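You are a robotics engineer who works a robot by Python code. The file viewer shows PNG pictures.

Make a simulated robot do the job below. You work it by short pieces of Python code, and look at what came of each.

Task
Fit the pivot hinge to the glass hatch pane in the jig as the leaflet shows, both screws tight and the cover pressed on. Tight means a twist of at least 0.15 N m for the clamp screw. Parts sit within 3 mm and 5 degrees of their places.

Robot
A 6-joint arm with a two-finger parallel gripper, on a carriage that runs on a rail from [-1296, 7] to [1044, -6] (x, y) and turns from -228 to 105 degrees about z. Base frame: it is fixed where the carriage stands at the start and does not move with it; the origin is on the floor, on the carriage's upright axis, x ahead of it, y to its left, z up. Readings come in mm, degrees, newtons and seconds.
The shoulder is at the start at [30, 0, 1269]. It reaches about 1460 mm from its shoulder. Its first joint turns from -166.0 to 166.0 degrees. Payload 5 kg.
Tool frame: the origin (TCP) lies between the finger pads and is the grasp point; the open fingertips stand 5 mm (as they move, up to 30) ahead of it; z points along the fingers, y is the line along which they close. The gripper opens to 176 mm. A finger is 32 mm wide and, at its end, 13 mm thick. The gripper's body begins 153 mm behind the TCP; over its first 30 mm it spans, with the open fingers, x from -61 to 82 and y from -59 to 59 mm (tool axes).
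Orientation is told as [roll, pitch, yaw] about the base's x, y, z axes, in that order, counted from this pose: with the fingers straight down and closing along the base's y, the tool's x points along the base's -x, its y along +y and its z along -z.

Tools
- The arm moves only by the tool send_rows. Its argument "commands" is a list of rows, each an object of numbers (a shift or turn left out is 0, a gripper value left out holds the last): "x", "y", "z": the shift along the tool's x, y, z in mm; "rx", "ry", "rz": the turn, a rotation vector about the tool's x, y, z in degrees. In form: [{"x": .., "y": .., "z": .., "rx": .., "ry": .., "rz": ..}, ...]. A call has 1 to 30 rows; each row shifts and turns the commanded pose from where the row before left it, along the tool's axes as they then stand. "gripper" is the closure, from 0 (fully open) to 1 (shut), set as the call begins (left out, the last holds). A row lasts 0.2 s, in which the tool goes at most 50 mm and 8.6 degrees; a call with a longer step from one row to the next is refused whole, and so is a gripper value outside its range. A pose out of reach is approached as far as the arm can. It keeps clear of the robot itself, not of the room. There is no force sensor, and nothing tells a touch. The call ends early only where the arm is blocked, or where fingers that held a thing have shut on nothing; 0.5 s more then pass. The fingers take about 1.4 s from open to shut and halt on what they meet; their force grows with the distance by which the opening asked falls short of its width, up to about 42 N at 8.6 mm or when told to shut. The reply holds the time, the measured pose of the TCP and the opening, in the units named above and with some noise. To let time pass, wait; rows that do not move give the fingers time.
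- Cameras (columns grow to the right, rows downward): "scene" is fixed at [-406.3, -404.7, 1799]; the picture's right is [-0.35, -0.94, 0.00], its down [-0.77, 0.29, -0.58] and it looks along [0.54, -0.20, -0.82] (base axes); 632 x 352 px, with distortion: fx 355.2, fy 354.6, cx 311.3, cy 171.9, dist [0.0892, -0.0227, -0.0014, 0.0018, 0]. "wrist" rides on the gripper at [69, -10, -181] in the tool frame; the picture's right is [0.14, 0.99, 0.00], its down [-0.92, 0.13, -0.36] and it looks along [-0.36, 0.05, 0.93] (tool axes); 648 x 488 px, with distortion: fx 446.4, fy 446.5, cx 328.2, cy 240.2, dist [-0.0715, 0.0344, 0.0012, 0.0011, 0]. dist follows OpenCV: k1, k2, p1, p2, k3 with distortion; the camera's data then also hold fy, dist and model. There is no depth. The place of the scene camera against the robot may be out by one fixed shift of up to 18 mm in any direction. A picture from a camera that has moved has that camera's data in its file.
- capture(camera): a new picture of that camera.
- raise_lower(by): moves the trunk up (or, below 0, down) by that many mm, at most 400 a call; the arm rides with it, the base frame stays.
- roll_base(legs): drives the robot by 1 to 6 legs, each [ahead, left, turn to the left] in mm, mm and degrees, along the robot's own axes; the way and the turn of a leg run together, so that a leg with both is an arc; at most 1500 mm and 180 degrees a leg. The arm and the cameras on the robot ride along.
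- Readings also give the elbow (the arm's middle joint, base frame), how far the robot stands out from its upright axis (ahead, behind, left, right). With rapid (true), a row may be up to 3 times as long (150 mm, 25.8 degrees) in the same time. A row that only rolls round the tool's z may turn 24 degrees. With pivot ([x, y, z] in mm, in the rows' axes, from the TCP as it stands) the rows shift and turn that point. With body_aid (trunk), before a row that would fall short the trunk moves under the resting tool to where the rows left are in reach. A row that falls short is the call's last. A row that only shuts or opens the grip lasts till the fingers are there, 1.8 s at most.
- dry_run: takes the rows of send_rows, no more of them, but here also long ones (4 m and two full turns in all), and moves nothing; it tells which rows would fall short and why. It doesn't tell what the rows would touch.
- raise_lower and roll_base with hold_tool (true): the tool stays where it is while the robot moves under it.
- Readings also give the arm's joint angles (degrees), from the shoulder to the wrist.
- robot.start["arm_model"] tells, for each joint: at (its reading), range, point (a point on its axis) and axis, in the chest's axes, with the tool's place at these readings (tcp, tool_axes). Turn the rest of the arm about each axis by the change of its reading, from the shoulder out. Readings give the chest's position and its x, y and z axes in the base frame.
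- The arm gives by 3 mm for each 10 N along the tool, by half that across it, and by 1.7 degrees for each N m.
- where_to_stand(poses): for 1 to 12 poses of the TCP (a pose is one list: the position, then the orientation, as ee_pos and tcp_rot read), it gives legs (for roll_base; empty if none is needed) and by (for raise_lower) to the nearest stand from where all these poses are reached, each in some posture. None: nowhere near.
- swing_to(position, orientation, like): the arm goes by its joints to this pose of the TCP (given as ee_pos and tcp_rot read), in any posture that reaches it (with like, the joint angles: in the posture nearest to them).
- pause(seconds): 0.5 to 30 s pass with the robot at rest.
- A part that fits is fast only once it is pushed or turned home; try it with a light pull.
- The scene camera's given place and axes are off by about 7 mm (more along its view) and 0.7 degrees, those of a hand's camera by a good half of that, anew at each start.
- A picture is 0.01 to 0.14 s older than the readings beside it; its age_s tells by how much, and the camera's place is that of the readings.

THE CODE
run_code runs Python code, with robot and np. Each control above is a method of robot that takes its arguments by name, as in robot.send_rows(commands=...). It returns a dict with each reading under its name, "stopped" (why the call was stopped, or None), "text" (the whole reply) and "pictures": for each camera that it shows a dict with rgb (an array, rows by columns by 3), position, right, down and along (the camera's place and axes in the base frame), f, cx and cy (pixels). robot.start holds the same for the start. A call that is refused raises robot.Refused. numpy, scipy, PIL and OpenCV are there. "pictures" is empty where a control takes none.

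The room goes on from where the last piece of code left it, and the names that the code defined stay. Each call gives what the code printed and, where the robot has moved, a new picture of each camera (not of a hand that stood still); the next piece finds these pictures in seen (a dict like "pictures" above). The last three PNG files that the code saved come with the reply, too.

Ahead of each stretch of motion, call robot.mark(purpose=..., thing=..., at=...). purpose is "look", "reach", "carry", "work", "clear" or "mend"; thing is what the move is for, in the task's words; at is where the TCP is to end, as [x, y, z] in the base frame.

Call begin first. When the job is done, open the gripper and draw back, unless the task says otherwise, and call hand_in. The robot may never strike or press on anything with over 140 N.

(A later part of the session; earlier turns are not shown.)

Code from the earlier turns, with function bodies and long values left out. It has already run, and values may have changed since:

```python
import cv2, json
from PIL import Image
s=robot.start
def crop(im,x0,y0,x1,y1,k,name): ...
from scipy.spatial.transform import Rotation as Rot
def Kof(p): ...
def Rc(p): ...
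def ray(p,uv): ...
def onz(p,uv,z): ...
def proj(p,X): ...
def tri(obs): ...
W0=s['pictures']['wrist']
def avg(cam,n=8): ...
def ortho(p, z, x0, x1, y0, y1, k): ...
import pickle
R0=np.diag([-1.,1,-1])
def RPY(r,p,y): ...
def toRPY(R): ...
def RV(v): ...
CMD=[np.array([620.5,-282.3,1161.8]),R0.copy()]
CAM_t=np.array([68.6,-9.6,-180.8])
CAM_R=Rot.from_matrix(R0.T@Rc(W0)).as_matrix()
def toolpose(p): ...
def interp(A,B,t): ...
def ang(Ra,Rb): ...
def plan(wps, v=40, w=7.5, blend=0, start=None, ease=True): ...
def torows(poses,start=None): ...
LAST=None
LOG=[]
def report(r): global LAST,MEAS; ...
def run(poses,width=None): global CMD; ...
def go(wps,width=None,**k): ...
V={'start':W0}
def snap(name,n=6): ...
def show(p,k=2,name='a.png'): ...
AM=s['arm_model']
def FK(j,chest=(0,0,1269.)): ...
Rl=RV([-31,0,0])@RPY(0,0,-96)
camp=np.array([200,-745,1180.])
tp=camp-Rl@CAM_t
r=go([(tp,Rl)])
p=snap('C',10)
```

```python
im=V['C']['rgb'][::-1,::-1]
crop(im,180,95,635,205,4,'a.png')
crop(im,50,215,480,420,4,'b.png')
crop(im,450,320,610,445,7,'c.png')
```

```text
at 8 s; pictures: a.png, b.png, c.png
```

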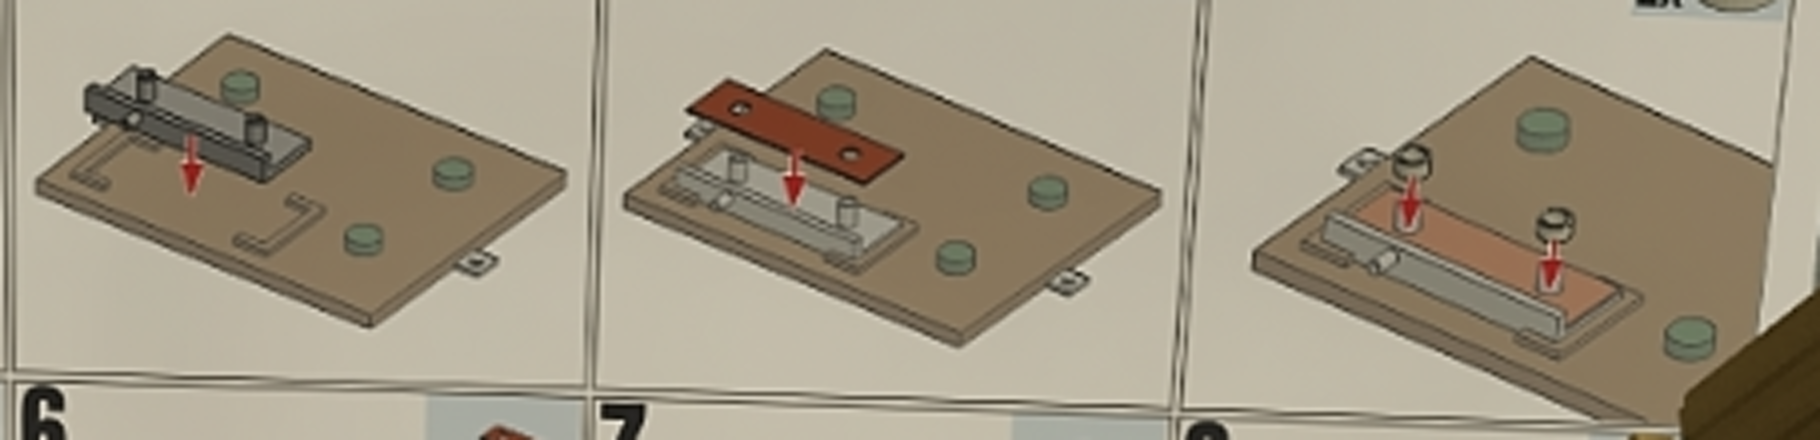

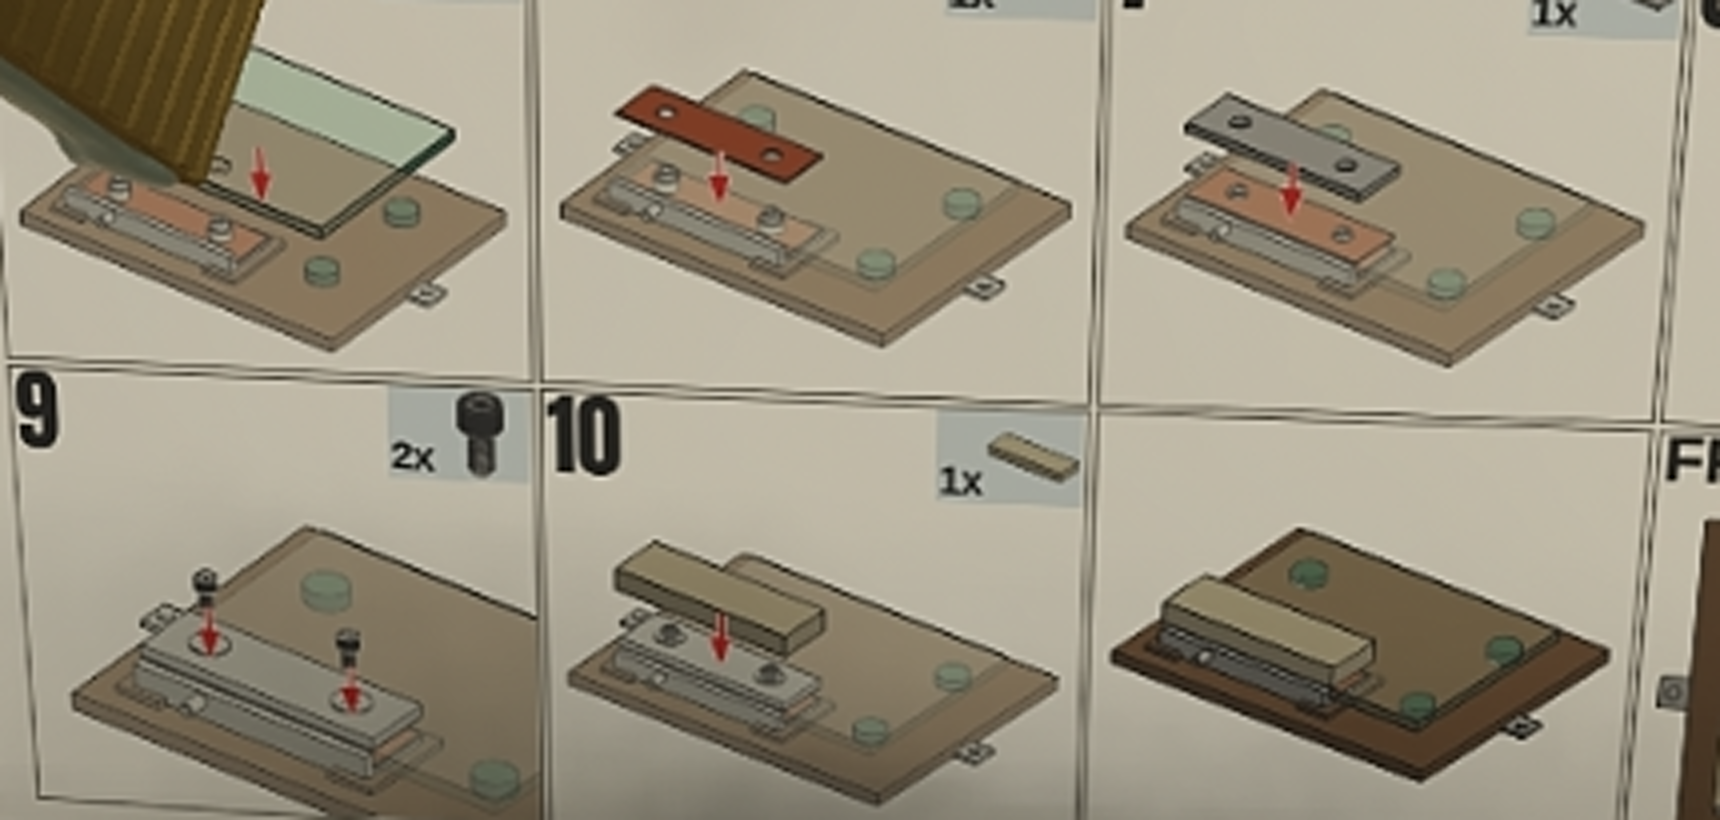

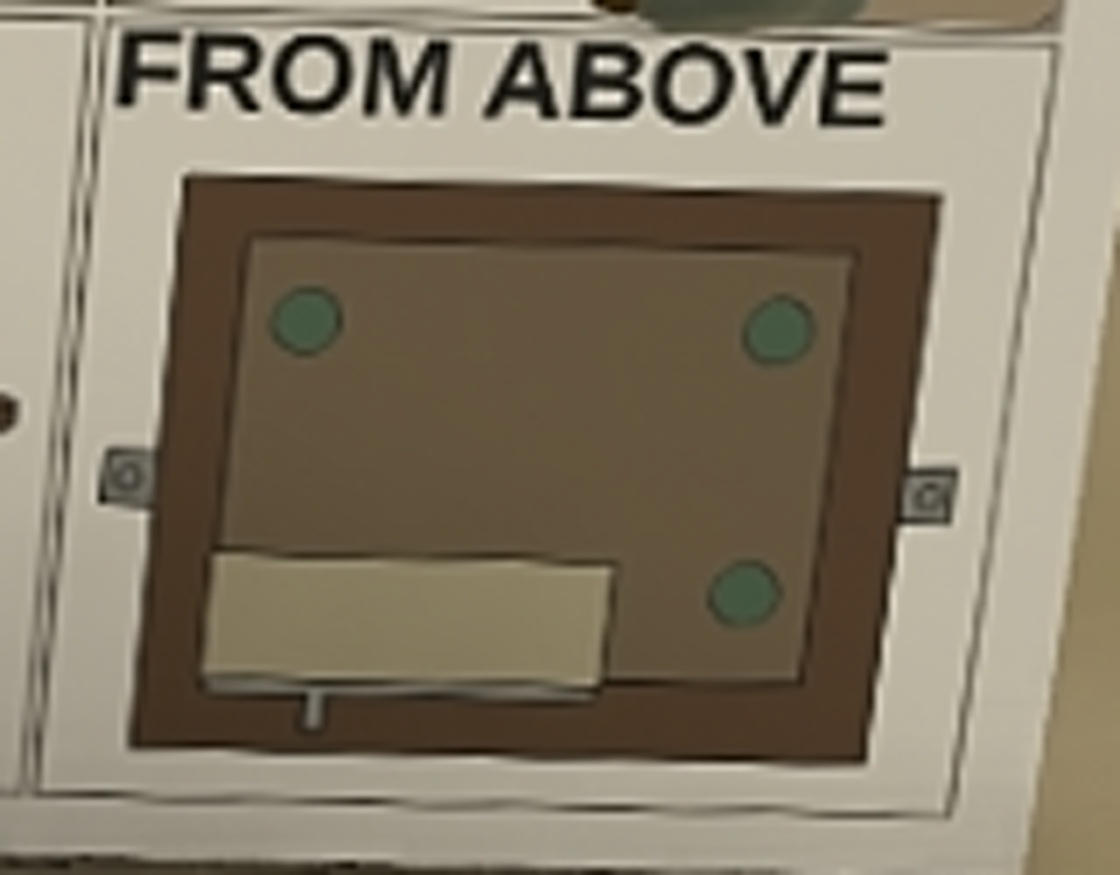

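```python
robot.mark(purpose='reach',thing='hinge body',at=[200,-610,1010])
r=go([((200,-610,1010),RPY(0,0,-10))])
show(snap('D'))
```

```text
t 11.9 stop None grip 176.1 | cmd [ 200. -610. 1010.] [  0.   0. -10.] | cam-cmd [-1.22  0.02  0.67] [0.16 0.02 0.15] | ee-cmd [-0.8 -0.5 -0.4] | j [74.5, 36.4, 0.0, 122.5, 0.0, 21.2, -64.7]
at 12 s; pictures: scene, wrist, a.png
```

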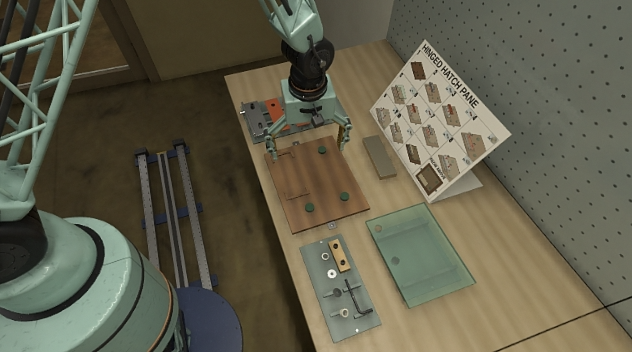

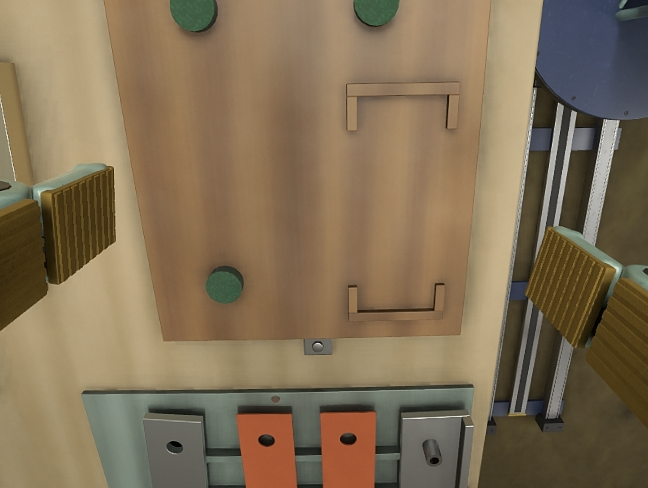

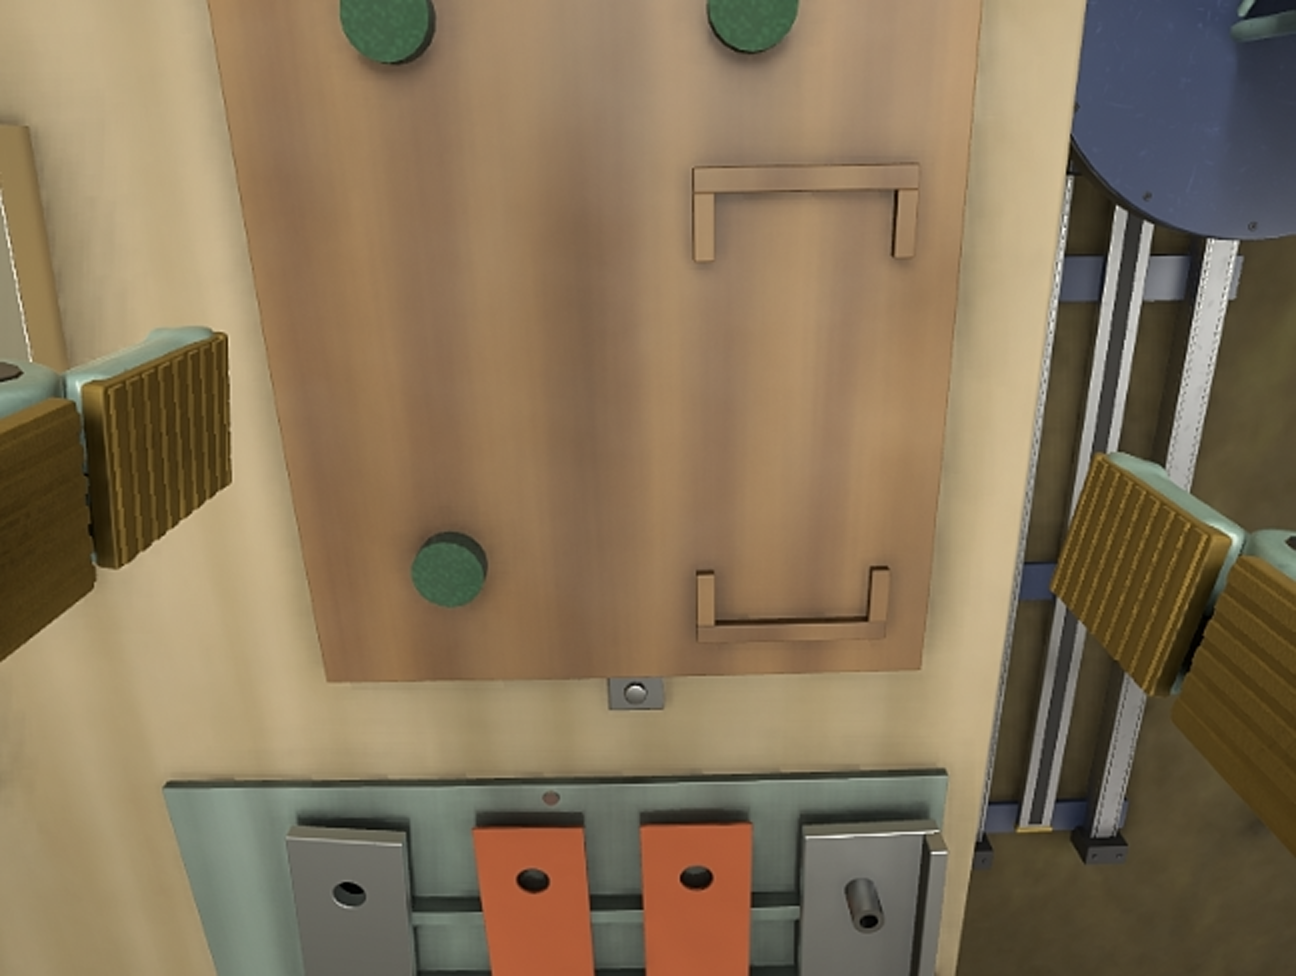

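```python
from scipy.ndimage import map_coordinates, gaussian_filter1d
from scipy.optimize import least_squares
def samp(im,pts):
    return np.stack([map_coordinates(im[...,c].astype(float),[pts[...,1],pts[...,0]],order=1,mode='nearest') for c in range(3)],-1)
def edge_at(im,P,N,hw=2.5,pol=0):
    ts=np.arange(-hw-1,hw+1.01,.125);pts=P[:,None]+N[:,None]*ts[None,:,None]
    g=gaussian_filter1d(samp(im,pts),5,axis=1,order=1)*8
    m=np.linalg.norm(g,axis=-1) if np.isscalar(pol) and pol==0 else (g.sum(-1)*pol if np.isscalar(pol) else g@np.array(pol,float))
    m[:,:8]=-1e9;m[:,-8:]=-1e9;i=m.argmax(1)
    ok=(i>8)&(i<len(ts)-9)
    return (P+N*ts[i][:,None])[ok],m.max(1)[ok]
def und(p,uv): return cv2.undistortPointsIter(np.array(uv,float).reshape(-1,1,2),Kof(p),np.array(p['dist'],float),None,None,(3,50,1e-9))[:,0]
def dis(p,n):
    q=dict(p,position=np.zeros(3),right=[1,0,0],down=[0,1,0],along=[0,0,1]);n=np.atleast_2d(n);return proj(q,np.c_[n,np.ones(len(n))])
def fitline(p,a,b,hw=2,pol=0,m=2.5):
    a=np.array(a,float);b=np.array(b,float);L=np.linalg.norm(b-a);d=(b-a)/L
    na,nb=und(p,[a,b]);t=np.linspace(m/L,1-m/L,max(5,int(L)))
    P=dis(p,na+(nb-na)*t[:,None]);E,w=edge_at(p['rgb'],P,np.tile([-d[1],d[0]],(len(P),1)),hw,pol)
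    n=und(p,E);wt=np.ones(len(n))
    for it in range(8):
        c=(n*wt[:,None]).sum(0)/wt.sum();nn=np.linalg.svd((n-c)*np.sqrt(wt)[:,None],full_matrices=False)[2][1]
        e=(n-c)@nn*p['f'];wt=1/(1+(e/.35)**2)
    return np.r_[nn,-nn@c]
def corner(p,c,a,b,hw=2):
    x=np.cross(fitline(p,c,a,hw),fitline(p,c,b,hw));return dis(p,x[:2]/x[2])[0]
def circ(p,c,r,hw=3,pol=0,full=False):
    c=np.array(c,float);th=np.linspace(0,2*np.pi,72,endpoint=False);N=np.c_[np.cos(th),np.sin(th)];P=c+N*r
    for it in range(3):
        E,w=edge_at(p['rgb'],P,N,hw if it==0 else 1.5,pol)
        (cx,cy),(a,b),an=cv2.fitEllipse(E.astype(np.float32));an=np.radians(an);M=np.array([[np.cos(an),-np.sin(an)],[np.sin(an),np.cos(an)]])
        l=N@M;rr=1/np.sqrt((l[:,0]/(a/2))**2+(l[:,1]/(b/2))**2);P=np.array([cx,cy])+N*rr[:,None]
    return (np.array([cx,cy]),a,b) if full else np.array([cx,cy])
def h(*a): return [(np.array(x,float)+.5)/2-.5 for x in a]
OBS={}
def addc(v,n,c,a,b,hw=2): OBS[(v,n)]=corner(V[v],*h(c,a,b),hw=hw)
def addo(v,n,c,r,pol=0,hw=3): OBS[(v,n)]=circ(V[v],h(c)[0],np.array(r)/2,hw=hw,pol=pol)
def addp(v,n,c): OBS[(v,n)]=h(c)[0]
RED=[1,-.5,-.5]
for g,q in [('g1',[(546,208),(683,165),(792,568),(677,600)]),('g2',[(348,271),(479,229),(615,614),(503,646)])]:
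    for i,n in enumerate(['mm','mp','pp','pm']): addc('A',g+n,q[i],q[i-1],q[(i+1)%4])
addo('A','g1hm',(639,271),21,RED);addo('A','g1hp',(713,517),19,RED);addo('A','g2hm',(442,332),21,RED);addo('A','g2hp',(533,567),18,RED)
addc('A','traymp',(918,47),(700,117),(926,88));addc('A','traymm',(4,345),(200,280),(12,358));addc('A','traypm',(222,736),(140,590),(285,718))
addo('A','trays',(437,219),10,hw=2);addc('A','tabm',(468,66),(531,44),(450,5));addc('A','tabp',(531,44),(468,66),(518,3))
addc('A','jigpm',(125,108),(78,5),(400,8),1.5);addc('A','table',(1091,847),(800,918),(1065,660))
addc('B','g1mp',(1166,106),(1115,244),(1290,140));addc('B','g1mm',(1115,244),(1166,106),(1290,292));addo('B','g1hm',(1215,198),21,RED)
addc('B','g2mp',(1086,311),(1040,431),(1290,364));addc('B','g2mm',(1040,431),(1086,311),(1290,492));addo('B','g2hm',(1133,390),19,RED)
addp('B','traymm',(886,708));addo('B','trays',(1042,337),10,hw=2);addc('B','tabp',(977,175),(958,236),(932,163));addc('B','tabm',(958,236),(977,175),(912,224))
addc('B','jigpm',(817,510),(900,250),(500,441));addc('B','jigmm',(56,345),(57,100),(120,359));addo('B','padpm',(727,347),38,[1,-1,0])
addc('D','g1mp',(750,823),(641,826),(751,970));addc('D','g1mm',(641,826),(750,823),(646,970));addo('D','g1hm',(696,877),(16,12),RED)
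addc('D','g2mp',(583,827),(474,828),(593,970));addc('D','g2mm',(474,828),(583,827),(492,970));addo('D','g2hm',(533,880),(16,12),RED)
addp('D','traymm',(164,786));addp('D','traymp',(947,774));addo('D','trays',(551,798),(8,7),hw=2);addc('D','tabp',(663,709),(609,709),(663,680));addc('D','tabm',(609,709),(663,709),(608,680))
addc('D','jigpm',(327,682),(600,676),(250,240));addc('D','jigpp',(921,669),(680,675),(960,220))
OBS[('start','g1hp')]=circ(W0,(10.3,17.5),8,pol=RED,hw=2);OBS[('start','g1pp')]=corner(W0,(38.7,55.5),(2,50.5),(35,2));OBS[('start','table')]=corner(W0,(153.5,254),(118,250),(156,100))
def montage(keys,name='a.png',k=8,r=10,cols=10):
    tiles=[]
    for key in keys:
        uv=OBS[key];im=V[key[0]]['rgb'];M=np.array([[k,0,k*(r-uv[0])],[0,k,k*(r-uv[1])]])
        t=cv2.warpAffine(im,M,(2*r*k,2*r*k),flags=cv2.INTER_CUBIC);cv2.drawMarker(t,(r*k,r*k),(0,255,255),cv2.MARKER_CROSS,12,1)
        cv2.putText(t,key[0]+' '+key[1],(2,12),0,.45,(255,255,0),1);tiles.append(t)
    while len(tiles)%cols: tiles.append(tiles[0]*0)
    Image.fromarray(np.vstack([np.hstack(tiles[i:i+cols]) for i in range(0,len(tiles),cols)])).save(name)
montage(list(OBS))
```

```text
at 12 s; pictures: a.png
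```

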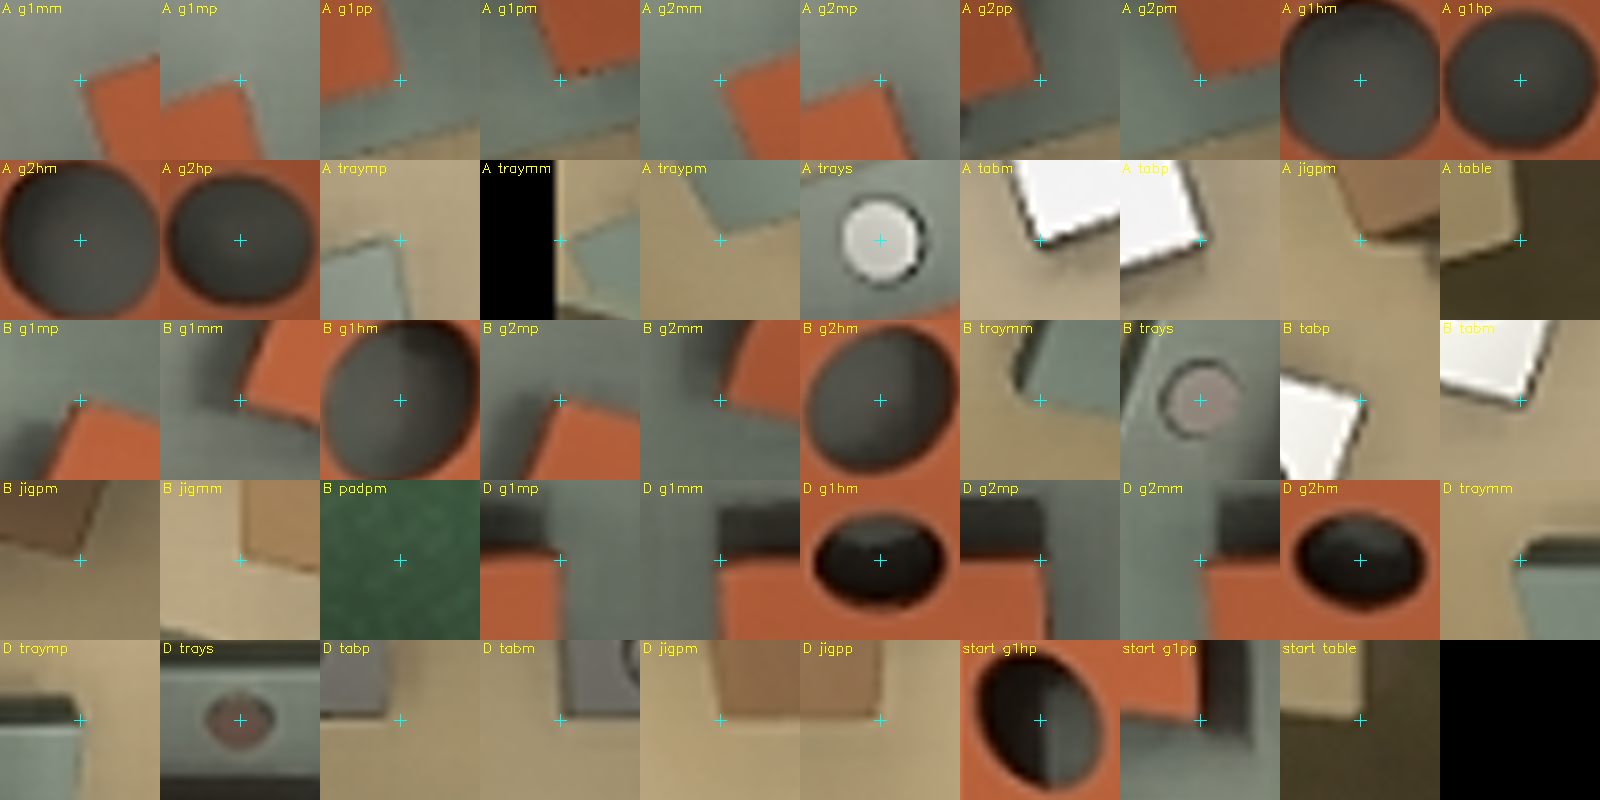

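```python
V['start']['ee']=np.array(s['ee_pos']);V['start']['j']=s['joint angles'];V['start']['rot']=s['tcp_rot'];V['start']['cmd']=[np.array([620.5,-282.3,1161.8]),R0]
for n,l in zip('ABCD',LOG): V[n]['ee']=np.array(l[4]['ee_pos']);V[n]['j']=l[4]['joint angles'];V[n]['rot']=l[4]['tcp_rot']
def snap(name,n=6):
    p=avg('wrist',n);p['cmd']=[CMD[0].copy(),CMD[1].copy()];p['grip']=LAST['grip_width'];p['ee']=np.array(LAST['ee_pos']);p['j']=LAST['joint angles'];p['rot']=LAST['tcp_rot'];V[name]=p
    pickle.dump(V,open('V.pkl','wb'));return p
HE=np.zeros(6);DV={};PT={}
def prior(p):
    pc,R=toolpose(p);return (pc+p['ee'])/2,R
def tpose(v,dv=None):
    p0,R=prior(V[v]);dv=DV.get(v,np.zeros(6)) if dv is None else dv
    return p0+dv[:3],RV(dv[3:])@R
def camat(p,tp,R,he=None):
    he=HE if he is None else he
    C=R@RV(he[3:])@CAM_R
    return dict(p,position=tp+R@(CAM_t+he[:3]),right=C[:,0],down=C[:,1],along=C[:,2])
def cam(v,he=None,dv=None): return camat(V[v],*tpose(v,dv),he)
def camT(v,he=None): return camat(V[v],np.zeros(3),np.eye(3),he)
EXTRA=[]
def BA(sp=.5,sr=.05,spx=.3,verbose=True):
    global HE,DV,PT
    names=sorted({n for v,n in OBS if sum(1 for k in OBS if k[1]==n)>1});views=sorted({v for v,n in OBS if n in names})
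    X0=[PT[n] if n in PT else tri([(cam(v),OBS[(v,m)]) for v,m in OBS if m==n])[0] for n in names]
    idx={v:[i for i,n in enumerate(names) if (v,n) in OBS] for v in views};uv={v:np.array([OBS[(v,names[i])] for i in idx[v]]) for v in views}
    nv=len(views)
    def f(x,det=False):
        he=x[:6];dv=x[6:6+6*nv].reshape(-1,6);X=x[6+6*nv:].reshape(-1,3)
        rs=[(proj(cam(v,he,dv[i]),X[idx[v]])-uv[v]) for i,v in enumerate(views)]
        if det: return rs
        P=dict(zip(names,X))
        return np.concatenate([r.ravel()/spx for r in rs]+[he/[3,3,4,.3,.3,.3],(dv/[sp,sp,sp,sr,sr,sr]).ravel()]+[np.atleast_1d(e(he,P)) for e in EXTRA])
    x0=np.r_[HE,np.ravel([DV.get(v,np.zeros(6)) for v in views]),np.ravel(X0)]
    o=least_squares(f,x0,loss='soft_l1',f_scale=2,x_scale='jac');x=o.x
    sd=np.sqrt(np.diag(np.linalg.inv(o.jac.T@o.jac)))
    HE=x[:6];DV=dict(zip(views,x[6:6+6*nv].reshape(-1,6)));PT=dict(zip(names,x[6+6*nv:].reshape(-1,3)))
    print('HE',HE,'sd',sd[:6],'cost',round(o.cost,1))
    if verbose:
        for v,r in zip(views,f(x,True)):
            if verbose is True or v in verbose: print(v,DV[v],'vs cam',tpose(v)[0]-toolpose(V[v])[0],'vs ee',tpose(v)[0]-V[v]['ee'],'vs cmd',tpose(v)[0]-V[v]['cmd'][0],'rms %.2f'%np.sqrt((r**2).mean()),[(names[i],e.round(1).tolist()) for i,e in zip(idx[v],r) if np.abs(e).max()>.8])
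del OBS[('B','traymm')]
BA(sp=1)
for n,X in PT.items(): print(n,X)
```

```text
HE [-4.52  0.64 -0.09 -0.11  0.08 -0.11] sd [1.42 1.33 4.   0.15 0.17 0.17] cost 32.3
A [ 0.24 -0.58 -1.66  0.03 -0.    0.01] vs cam [ 1.15 -0.21 -1.9 ] vs ee [-0.67 -0.96 -1.42] vs cmd [ 1.23 -0.26  0.68] rms 0.14 []
B [-0.18 -0.11  0.83  0.01 -0.   -0.03] vs cam [-1.05  0.    0.63] vs ee [ 0.69 -0.22  1.04] vs cmd [1.39 0.08 1.14] rms 0.19 []
D [ 0.08  0.52  0.74 -0.04 -0.01  0.02] vs cam [0.29 0.27 0.21] vs ee [-0.13  0.78  1.28] vs cmd [-0.93  0.28  0.88] rms 0.55 [('tabm', [1.1, -0.2]), ('tabp', [-2.2, -0.3])]
start [-0.14  0.16 -0.19  0.    0.    0.  ] vs cam [-0.24  0.11  0.06] vs ee [-0.04  0.21 -0.44] vs cmd [-0.24  0.11  0.06] rms 0.05 []
g1hm [ 450.24 -598.34  880.25]
g1hp [ 549.05 -598.96  882.  ]
g1mm [ 419.21 -622.98  879.97]
g1mp [ 419.52 -573.28  880.57]
g1pp [ 580.09 -574.52  881.65]
g2hm [ 449.76 -673.23  880.26]
g2mm [ 418.85 -698.17  879.67]
g2mp [ 419.04 -648.34  880.5 ]
jigpm [ 344.19 -752.64  874.43]
table [ 788.57 -466.8   860.59]
tabm [ 366.38 -634.02  866.63]
tabp [ 366.69 -611.39  866.87]
traymm [ 403.69 -843.06  867.43]
traymp [ 406.99 -482.96  866.81]
trays [ 412.08 -663.25  868.82]
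at 12 s; pictures: none, as the robot has not moved
```

```python
del OBS[('D','tabp')],OBS[('D','tabm')]
def flat(ns,sg=.08):
    def e(he,P):
        z=np.array([P[n][2] for n in ns if n in P]);return (z-z.mean())/sg
    return e
EXTRA=[flat([g+n for g in('g1','g2') for n in('hm','hp','mm','mp','pp','pm')]),flat(['jigpm','jigmm','jigpp','jigmp'])]
BA(sp=1)
for n,X in PT.items(): print(n,X)
c=camT('D')
for uv,y in zip(h((228,335),(231,483),(1094,455),(1051,588),(104,382),(119,566),(1214,536),(1152,695)),[-88,-88,88,88]*2):
    o,d=ray(c,uv);print(o+d*(y-o[1])/d[1])
A=np.mean([V[v]['rgb'].astype(float) for v in 'ABD'],0).astype(np.uint8)
crop(V['D']['rgb'],0,150,140,300,7,'a.png');crop(V['D']['rgb'],510,215,648,365,7,'b.png')
S2=avg('scene',6);crop(S2['rgb'],250,40,370,180,7,'c.png')
```

```text
HE [-4.62  0.44 -0.1  -0.12  0.05 -0.09] sd [1.38 1.25 4.   0.13 0.15 0.16] cost 14.4
A [-0.09 -0.7  -1.61  0.02 -0.    0.  ] vs cam [ 0.82 -0.33 -1.85] vs ee [-1.   -1.08 -1.37] vs cmd [ 0.9  -0.38  0.73] rms 0.14 []
B [-0.1  -0.11  0.99  0.01 -0.01 -0.02] vs cam [-0.96  0.    0.78] vs ee [ 0.77 -0.22  1.2 ] vs cmd [1.47 0.08 1.3 ] rms 0.09 []
D [ 0.21  0.47  0.69 -0.04 -0.    0.02] vs cam [0.42 0.22 0.16] vs ee [0.   0.73 1.23] vs cmd [-0.8   0.23  0.83] rms 0.26 []
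start [-0.02  0.31 -0.29  0.01  0.    0.  ] vs cam [-0.12  0.26 -0.04] vs ee [ 0.08  0.36 -0.54] vs cmd [-0.12  0.26 -0.04] rms 0.05 []
g1hm [ 450.01 -598.71  880.85]
g1hp [ 549.44 -599.53  880.85]
g1mm [ 418.93 -623.29  880.84]
g1mp [ 419.44 -573.65  880.86]
g1pp [ 580.49 -574.94  880.85]
g2hm [ 449.52 -673.49  880.85]
g2mm [ 418.45 -698.24  880.83]
g2mp [ 418.92 -648.67  880.86]
jigpm [ 344.08 -752.73  875.1 ]
table [ 789.35 -467.1   860.02]
tabm [ 366.25 -634.21  866.59]
tabp [ 366.53 -611.91  866.31]
traymm [ 403.43 -842.92  868.23]
traymp [ 406.91 -483.53  867.47]
trays [ 411.88 -663.51  869.48]
[ 16.49 -88.    -8.27]
[-15.11 -88.    -8.81]
[ 17.15  88.   -11.54]
[-13.38  88.   -12.12]
[ 18.36 -88.   -51.04]
[-13.27 -88.   -51.19]
[ 18.24  88.   -53.39]
[-11.92  88.   -53.9 ]
at 12 s; pictures: a.png, b.png, c.png
```

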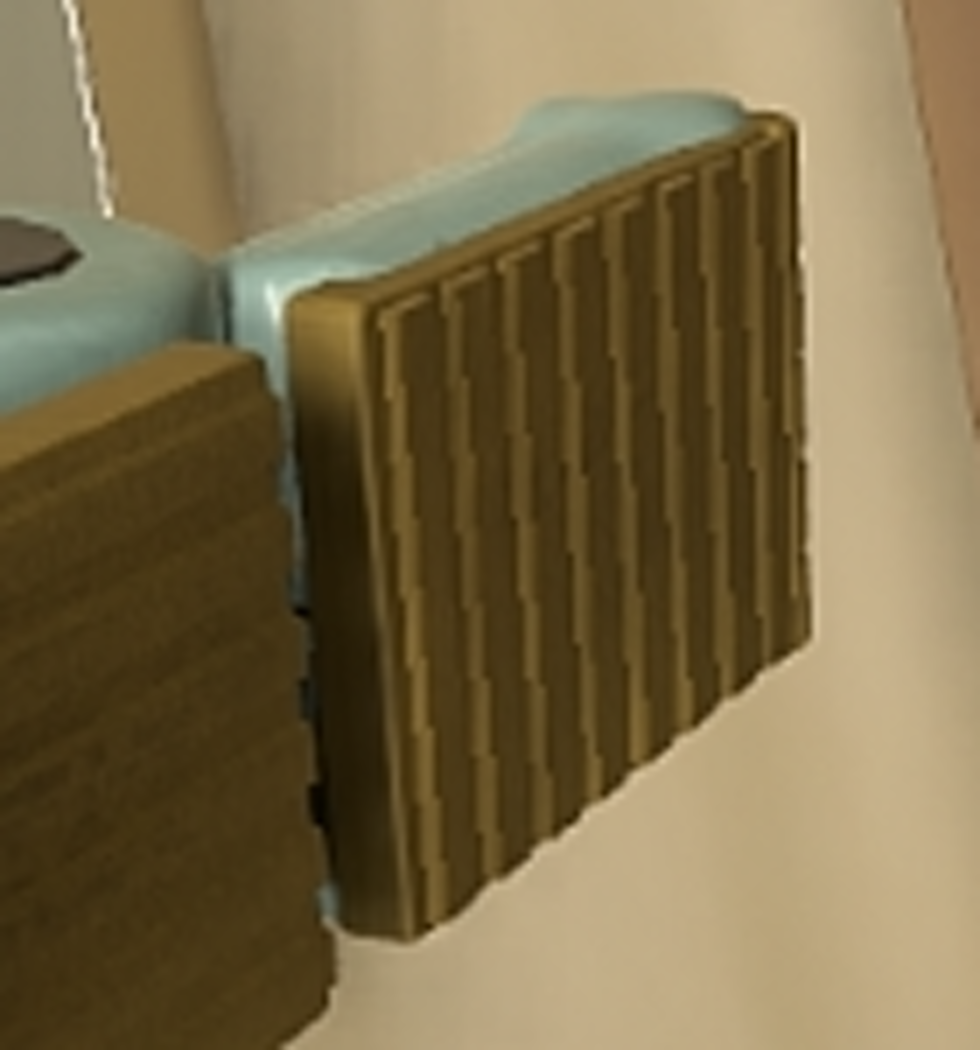

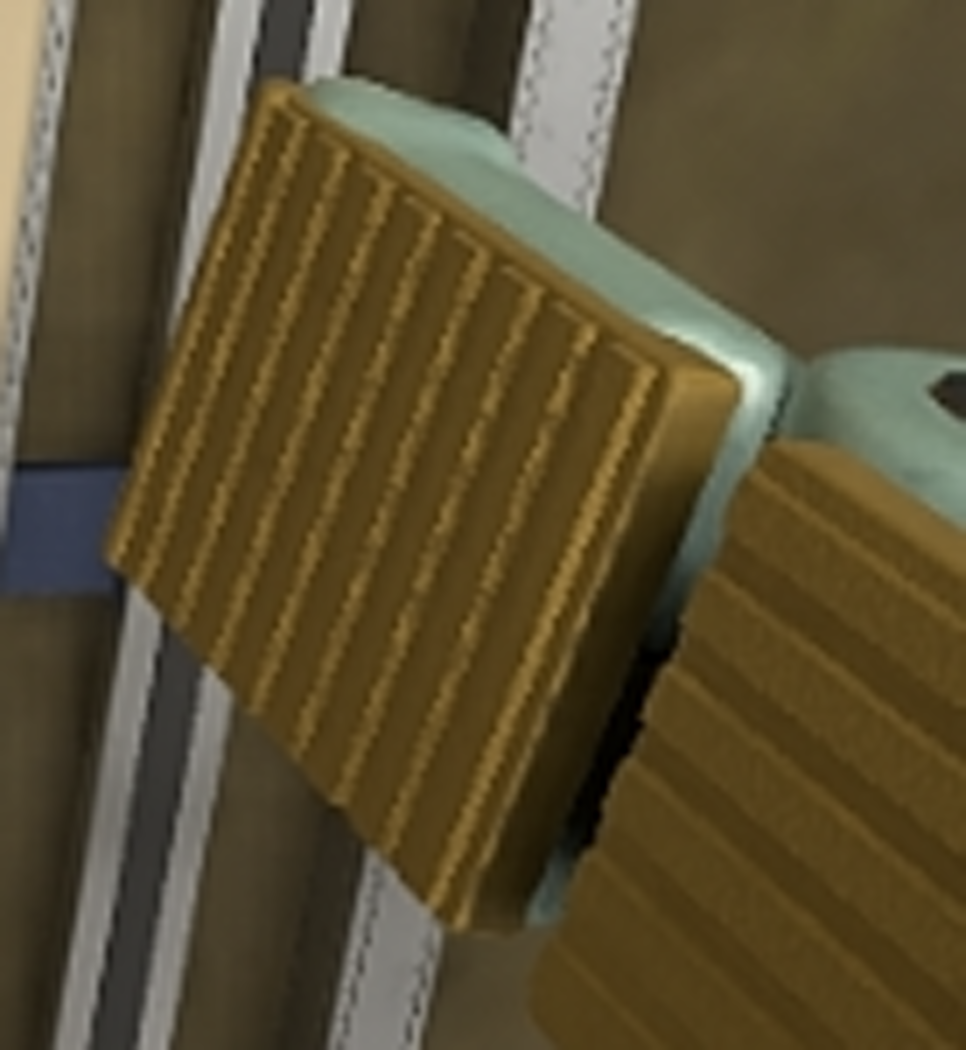

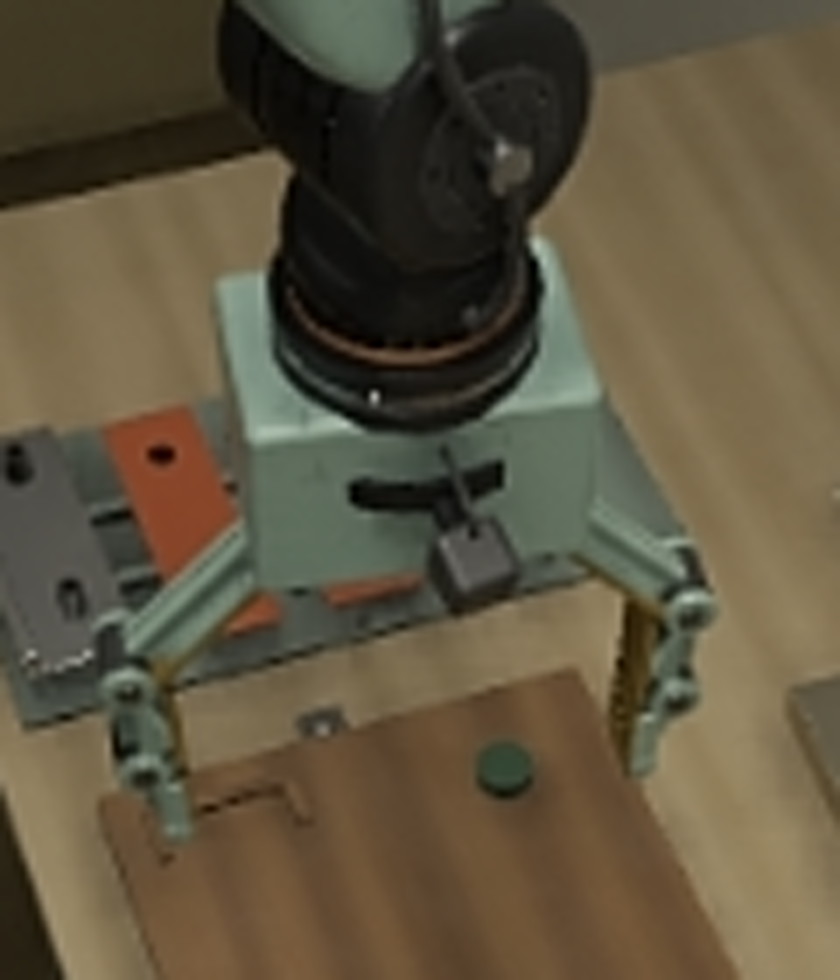

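```python
def planewarp(p,O,U,W,nu,nw,k):
    a,b=np.meshgrid(np.arange(nu*k)/k,np.arange(nw*k)/k);X=O+a[...,None]*U+b[...,None]*W
    uv=proj(p,X.reshape(-1,3)).reshape(*a.shape,2).astype(np.float32)
    return cv2.remap(p['rgb'],uv[...,0],uv[...,1],cv2.INTER_CUBIC),uv
bl_=tri([(cam('B'),h((838,849))[0]),(cam('C'),(598.5,65.5))]);print(bl_)
O=bl_[0]+[10,0,0];U=np.array([-1.,0.005,0]);W=np.array([0,-.5,.866])
ia,ua=planewarp(cam('B'),O,U,W,440,110,3);ib,ub=planewarp(cam('C'),O,U,W,440,110,3)
Image.fromarray(np.vstack([ia[::-1],ib[::-1]])).save('a.png')
ga,gb=[cv2.GaussianBlur(cv2.cvtColor(i,cv2.COLOR_RGB2GRAY),(0,0),1.5) for i in(ia,ib)]
mask=cv2.erode((ga>5).astype(np.uint8),np.ones((81,81)));mask[:40]=0;mask[-40:]=0;mask[:,:40]=0;mask[:,-40:]=0
for i,q in enumerate(cv2.goodFeaturesToTrack(ga,14,.05,60,mask=mask)[:,0].astype(int)):
    t=ga[q[1]-22:q[1]+23,q[0]-22:q[0]+23];S=cv2.matchTemplate(gb[q[1]-38:q[1]+39,q[0]-38:q[0]+39],t,cv2.TM_CCOEFF_NORMED)
    _,m,_,l=cv2.minMaxLoc(S)
    if m>.9: OBS[('B','lf%d'%i)]=ua[q[1],q[0]].astype(float);OBS[('C','lf%d'%i)]=ub[q[1]+l[1]-16,q[0]+l[0]-16].astype(float)
BA(sp=.8)
crop(V['A']['rgb'],360,30,540,300,4,'b.png');crop(V['D']['rgb'],320,270,490,488,5,'c.png')
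```

```text
(array([ 400.88, -912.7 ,  884.71]), array([1.35, 1.35]))
HE [-5.89  0.17  5.79 -0.22  0.17 -0.14] sd [0.96 1.09 3.56 0.12 0.13 0.13] cost 18.5
A [-0.21 -0.6  -1.93  0.02  0.   -0.  ] vs cam [ 0.7  -0.23 -2.16] vs ee [-1.12 -0.97 -1.69] vs cmd [ 0.78 -0.27  0.41] rms 0.14 []
B [ 0.06  0.34  0.07  0.02 -0.02 -0.01] vs cam [-0.81  0.45 -0.13] vs ee [0.93 0.23 0.28] vs cmd [1.63 0.53 0.38] rms 0.06 []
C [ 0.06 -0.18  0.8  -0.    0.   -0.  ] vs cam [ 0.06 -0.65  0.89] vs ee [0.06 0.29 0.71] vs cmd [0.98 1.75 0.33] rms 0.04 []
D [ 0.06  0.2   0.64 -0.04 -0.01  0.02] vs cam [ 0.28 -0.06  0.1 ] vs ee [-0.15  0.46  1.18] vs cmd [-0.95 -0.04  0.78] rms 0.27 []
start [ 0.03  0.22 -0.15  0.01 -0.   -0.  ] vs cam [-0.07  0.17  0.1 ] vs ee [ 0.13  0.27 -0.4 ] vs cmd [-0.07  0.17  0.1 ] rms 0.06 []
at 12 s; pictures: a.png, b.png, c.png
```

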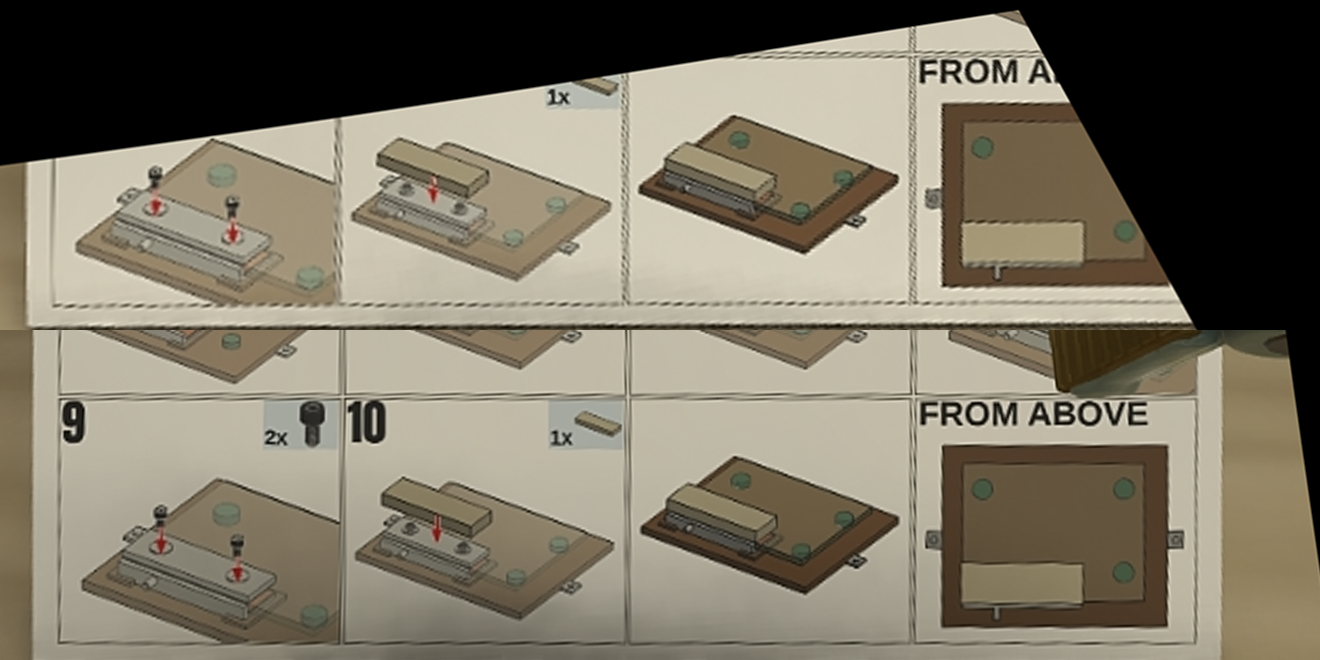

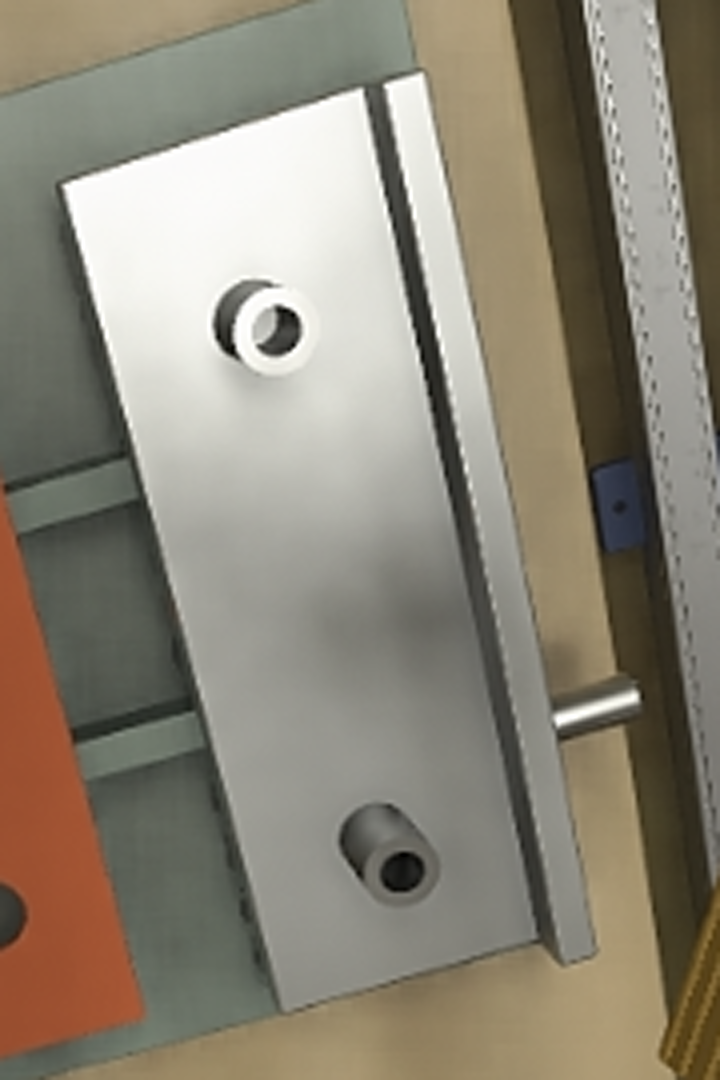

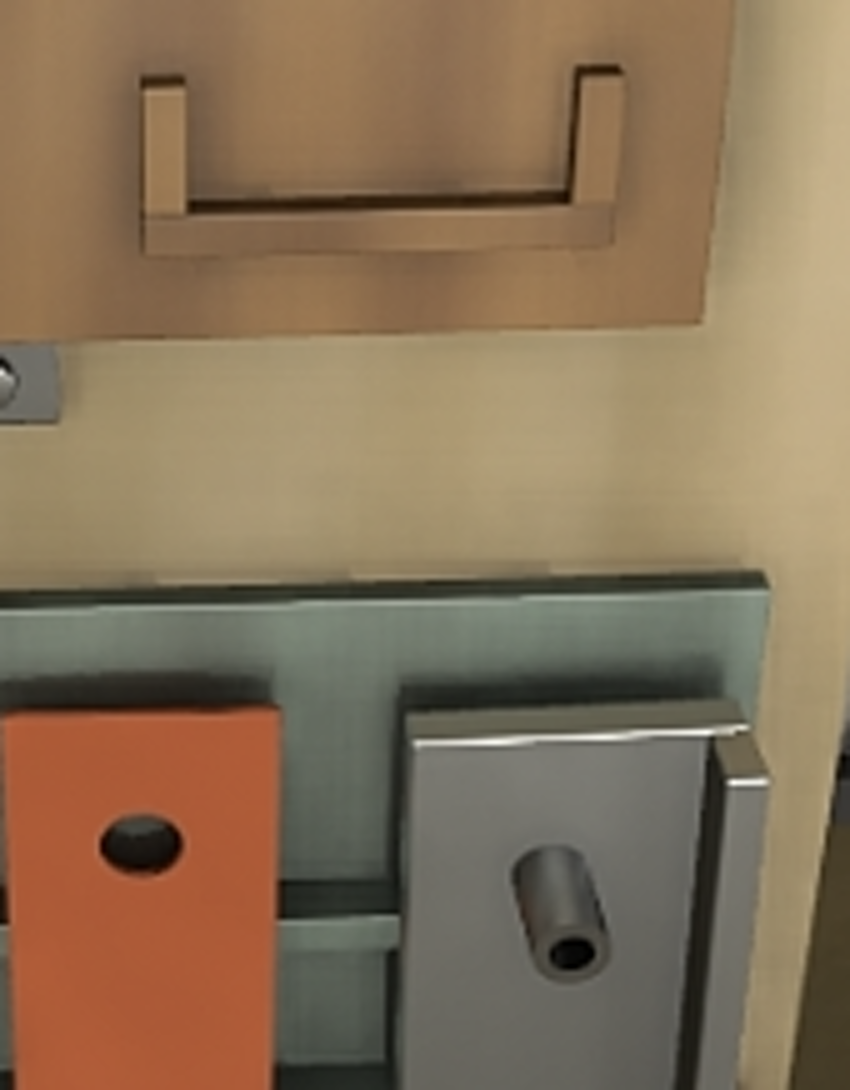

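```python
def cp(x0,y0,k,*a):
    o=[np.array([x0,y0])+(np.array(x,float)+.5)/k-.5 for x in a];return o if len(o)>1 else o[0]
for n,uv in dict(bmm=(61,185),bpm=(282,1012),blipm=(425,72),blipp=(597,958),bossm=(279,329),bossp=(402,871)).items(): OBS[('A',n)]=cp(360,30,4,uv)
for n,uv in dict(bmm=(412,744),blipm=(768,782),bossm=(571,953)).items(): OBS[('D',n)]=cp(320,270,5,uv)
for n,uv in dict(bpm=(373,383),blipp=(699,424),bossp=(457,183)).items(): OBS[('start',n)]=cp(0,0,6,uv)
FT=cp(0,150,7,(796,122),(811,638),(366,308),(408,940))+cp(510,215,7,(268,88),(106,556),(676,364),(455,930))
def fing(he,P):
    c=camT('D',he);X=[]
    for uv,y in zip(FT,[-88]*4+[88]*4):
        o,d=ray(c,uv);X.append(o+d*(y-o[1])/d[1])
    X=np.array(X)
    if P is None: return X
    return np.array([X[:,0].mean()/.4,(X[:4,2].mean()-X[4:,2].mean())/1.5,(X[[0,1,4,5],2].mean()-3)/3])
EXTRA.append(fing)
BA(sp=.8);print(fing(HE,None))
for n,X in PT.items():
    if n[:2]!='lf':print(n,X)
zj=PT['jigpm'][2]
for uv in h((713,193),(897,190),(869,623),(715,626)): print('nest',onz(cam('D'),uv,zj+5))
for uv in cp(320,270,5,(186,201),(566,190),(184,75),(575,66)): print('nest floor',onz(cam('D'),uv,zj))
```

```text
HE [-6.65 -0.55 10.04 -0.22  0.14 -0.13] sd [0.52 0.61 2.68 0.11 0.12 0.1 ] cost 24.7
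A [-0.29 -0.52 -1.49  0.02 -0.    0.01] vs cam [ 0.62 -0.14 -1.73] vs ee [-1.2  -0.89 -1.25] vs cmd [ 0.7  -0.19  0.85] rms 0.14 []
B [ 0.72  0.37  0.57  0.01 -0.03 -0.01] vs cam [-0.15  0.48  0.36] vs ee [1.59 0.26 0.77] vs cmd [2.29 0.56 0.87] rms 0.06 []
C [ 0.08 -0.06  0.13 -0.    0.01  0.  ] vs cam [ 0.08 -0.53  0.22] vs ee [0.08 0.41 0.04] vs cmd [ 1.    1.87 -0.34] rms 0.04 []
D [-0.51  0.12  0.65 -0.05 -0.    0.02] vs cam [-0.3  -0.14  0.12] vs ee [-0.73  0.38  1.19] vs cmd [-1.53 -0.12  0.79] rms 0.25 [('traymm', [-0.9, 0.2])]
start [ 0.04  0.07 -0.18  0.01 -0.   -0.01] vs cam [-0.06  0.02  0.07] vs ee [ 0.14  0.12 -0.43] vs cmd [-0.06  0.02  0.07] rms 0.16 []
[[ 15.28 -88.     0.26]
 [-16.1  -88.     0.42]
 [ 16.04 -88.   -41.94]
 [-14.43 -88.   -42.77]
 [ 15.49  88.    -1.14]
 [-15.86  88.    -0.59]
 [ 16.37  88.   -41.92]
 [-14.64  88.   -42.37]]
blipm [ 422.94 -492.79  888.77]
blipp [ 585.57 -490.68  888.13]
bmm [ 423.53 -551.72  876.17]
bossm [ 454.43 -525.55  894.7 ]
bossp [ 554.28 -524.57  894.07]
bpm [ 586.06 -549.57  875.31]
g1hm [ 451.12 -599.46  869.81]
g1hp [ 550.84 -600.19  869.81]
g1mm [ 419.96 -624.13  869.8 ]
g1mp [ 420.45 -574.36  869.82]
g1pp [ 581.94 -575.53  869.81]
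g2hm [ 450.63 -674.4   869.81]
g2mm [ 419.5  -699.21  869.79]
g2mp [ 419.96 -649.55  869.82]
jigpm [ 345.   -753.8   864.04]
table [ 790.68 -467.29  849.48]
tabm [ 367.12 -635.08  855.55]
tabp [ 367.39 -612.73  855.3 ]
traymm [ 404.58 -844.15  856.86]
traymp [ 407.77 -484.05  856.79]
trays [ 412.9  -664.41  858.42]
nest [ 153.3  -589.76  869.04]
nest [ 153.77 -527.62  869.04]
nest [ 320.36 -528.11  869.04]
nest [ 319.54 -590.15  869.04]
nest floor [ 319.71 -590.19  864.04]
nest floor [ 319.85 -528.2   864.04]
nest floor [ 296.83 -590.38  864.04]
nest floor [ 297.34 -528.07  864.04]
at 12 s; pictures: none, as the robot has not moved
```

```python
robot.mark(purpose='reach',thing='hinge body',at=[504,-521,893])
r=go([((504.5,-521.2,945),RPY(0,0,.7))],width=70)
show(snap('E'))
```

```text
Traceback (most recent call last):
  File "code15", line 3, in <module>
    r=go([((504.5,-521.2,945),RPY(0,0,.7))],width=70)
  File "code5", line 59, in go
    def go(wps,width=None,**k): return run(plan(wps,**k),width)
                                       ~~~^^^^^^^^^^^^^^^^^^^^^
  File "code5", line 56, in run
    r=robot.send_rows(commands=rows,**kw);CMD=[ch[-1][0].copy(),ch[-1][1].copy()];report(r)
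Refused: a row must be an object with the names that the interface gives
at 12 s; pictures: none, as the robot has not moved
```

```python
def run(poses,width=None):
    global CMD
    for i in range(0,len(poses),30):
        ch=poses[i:i+30];rows=torows(ch)
        kw={}
        if width is not None and i==0: kw['gripper']=float(np.clip(1-width/176,0,1))
        r=robot.send_rows(commands=rows,**kw);CMD=[ch[-1][0].copy(),ch[-1][1].copy()];report(r)
        if r['stopped']: print(r['text']);break
    return r
robot.mark(purpose='reach',thing='hinge body',at=[504,-521,893])
r=go([((504.5,-521.2,945),RPY(0,0,.7))],width=70)
show(snap('E'))
```

```text
t 14.3 stop None grip 69.9 | cmd [ 504.5 -521.2  945. ] [0.  0.  0.7] | cam-cmd [-1.64  0.38 -1.88] [ 0.03  0.24 -0.22] | ee-cmd [-1.4  1.2 -1. ] | j [47.7, 44.8, 0.0, 113.7, -0.5, 21.6, -47.7]
at 14 s; pictures: scene, wrist, a.png
```

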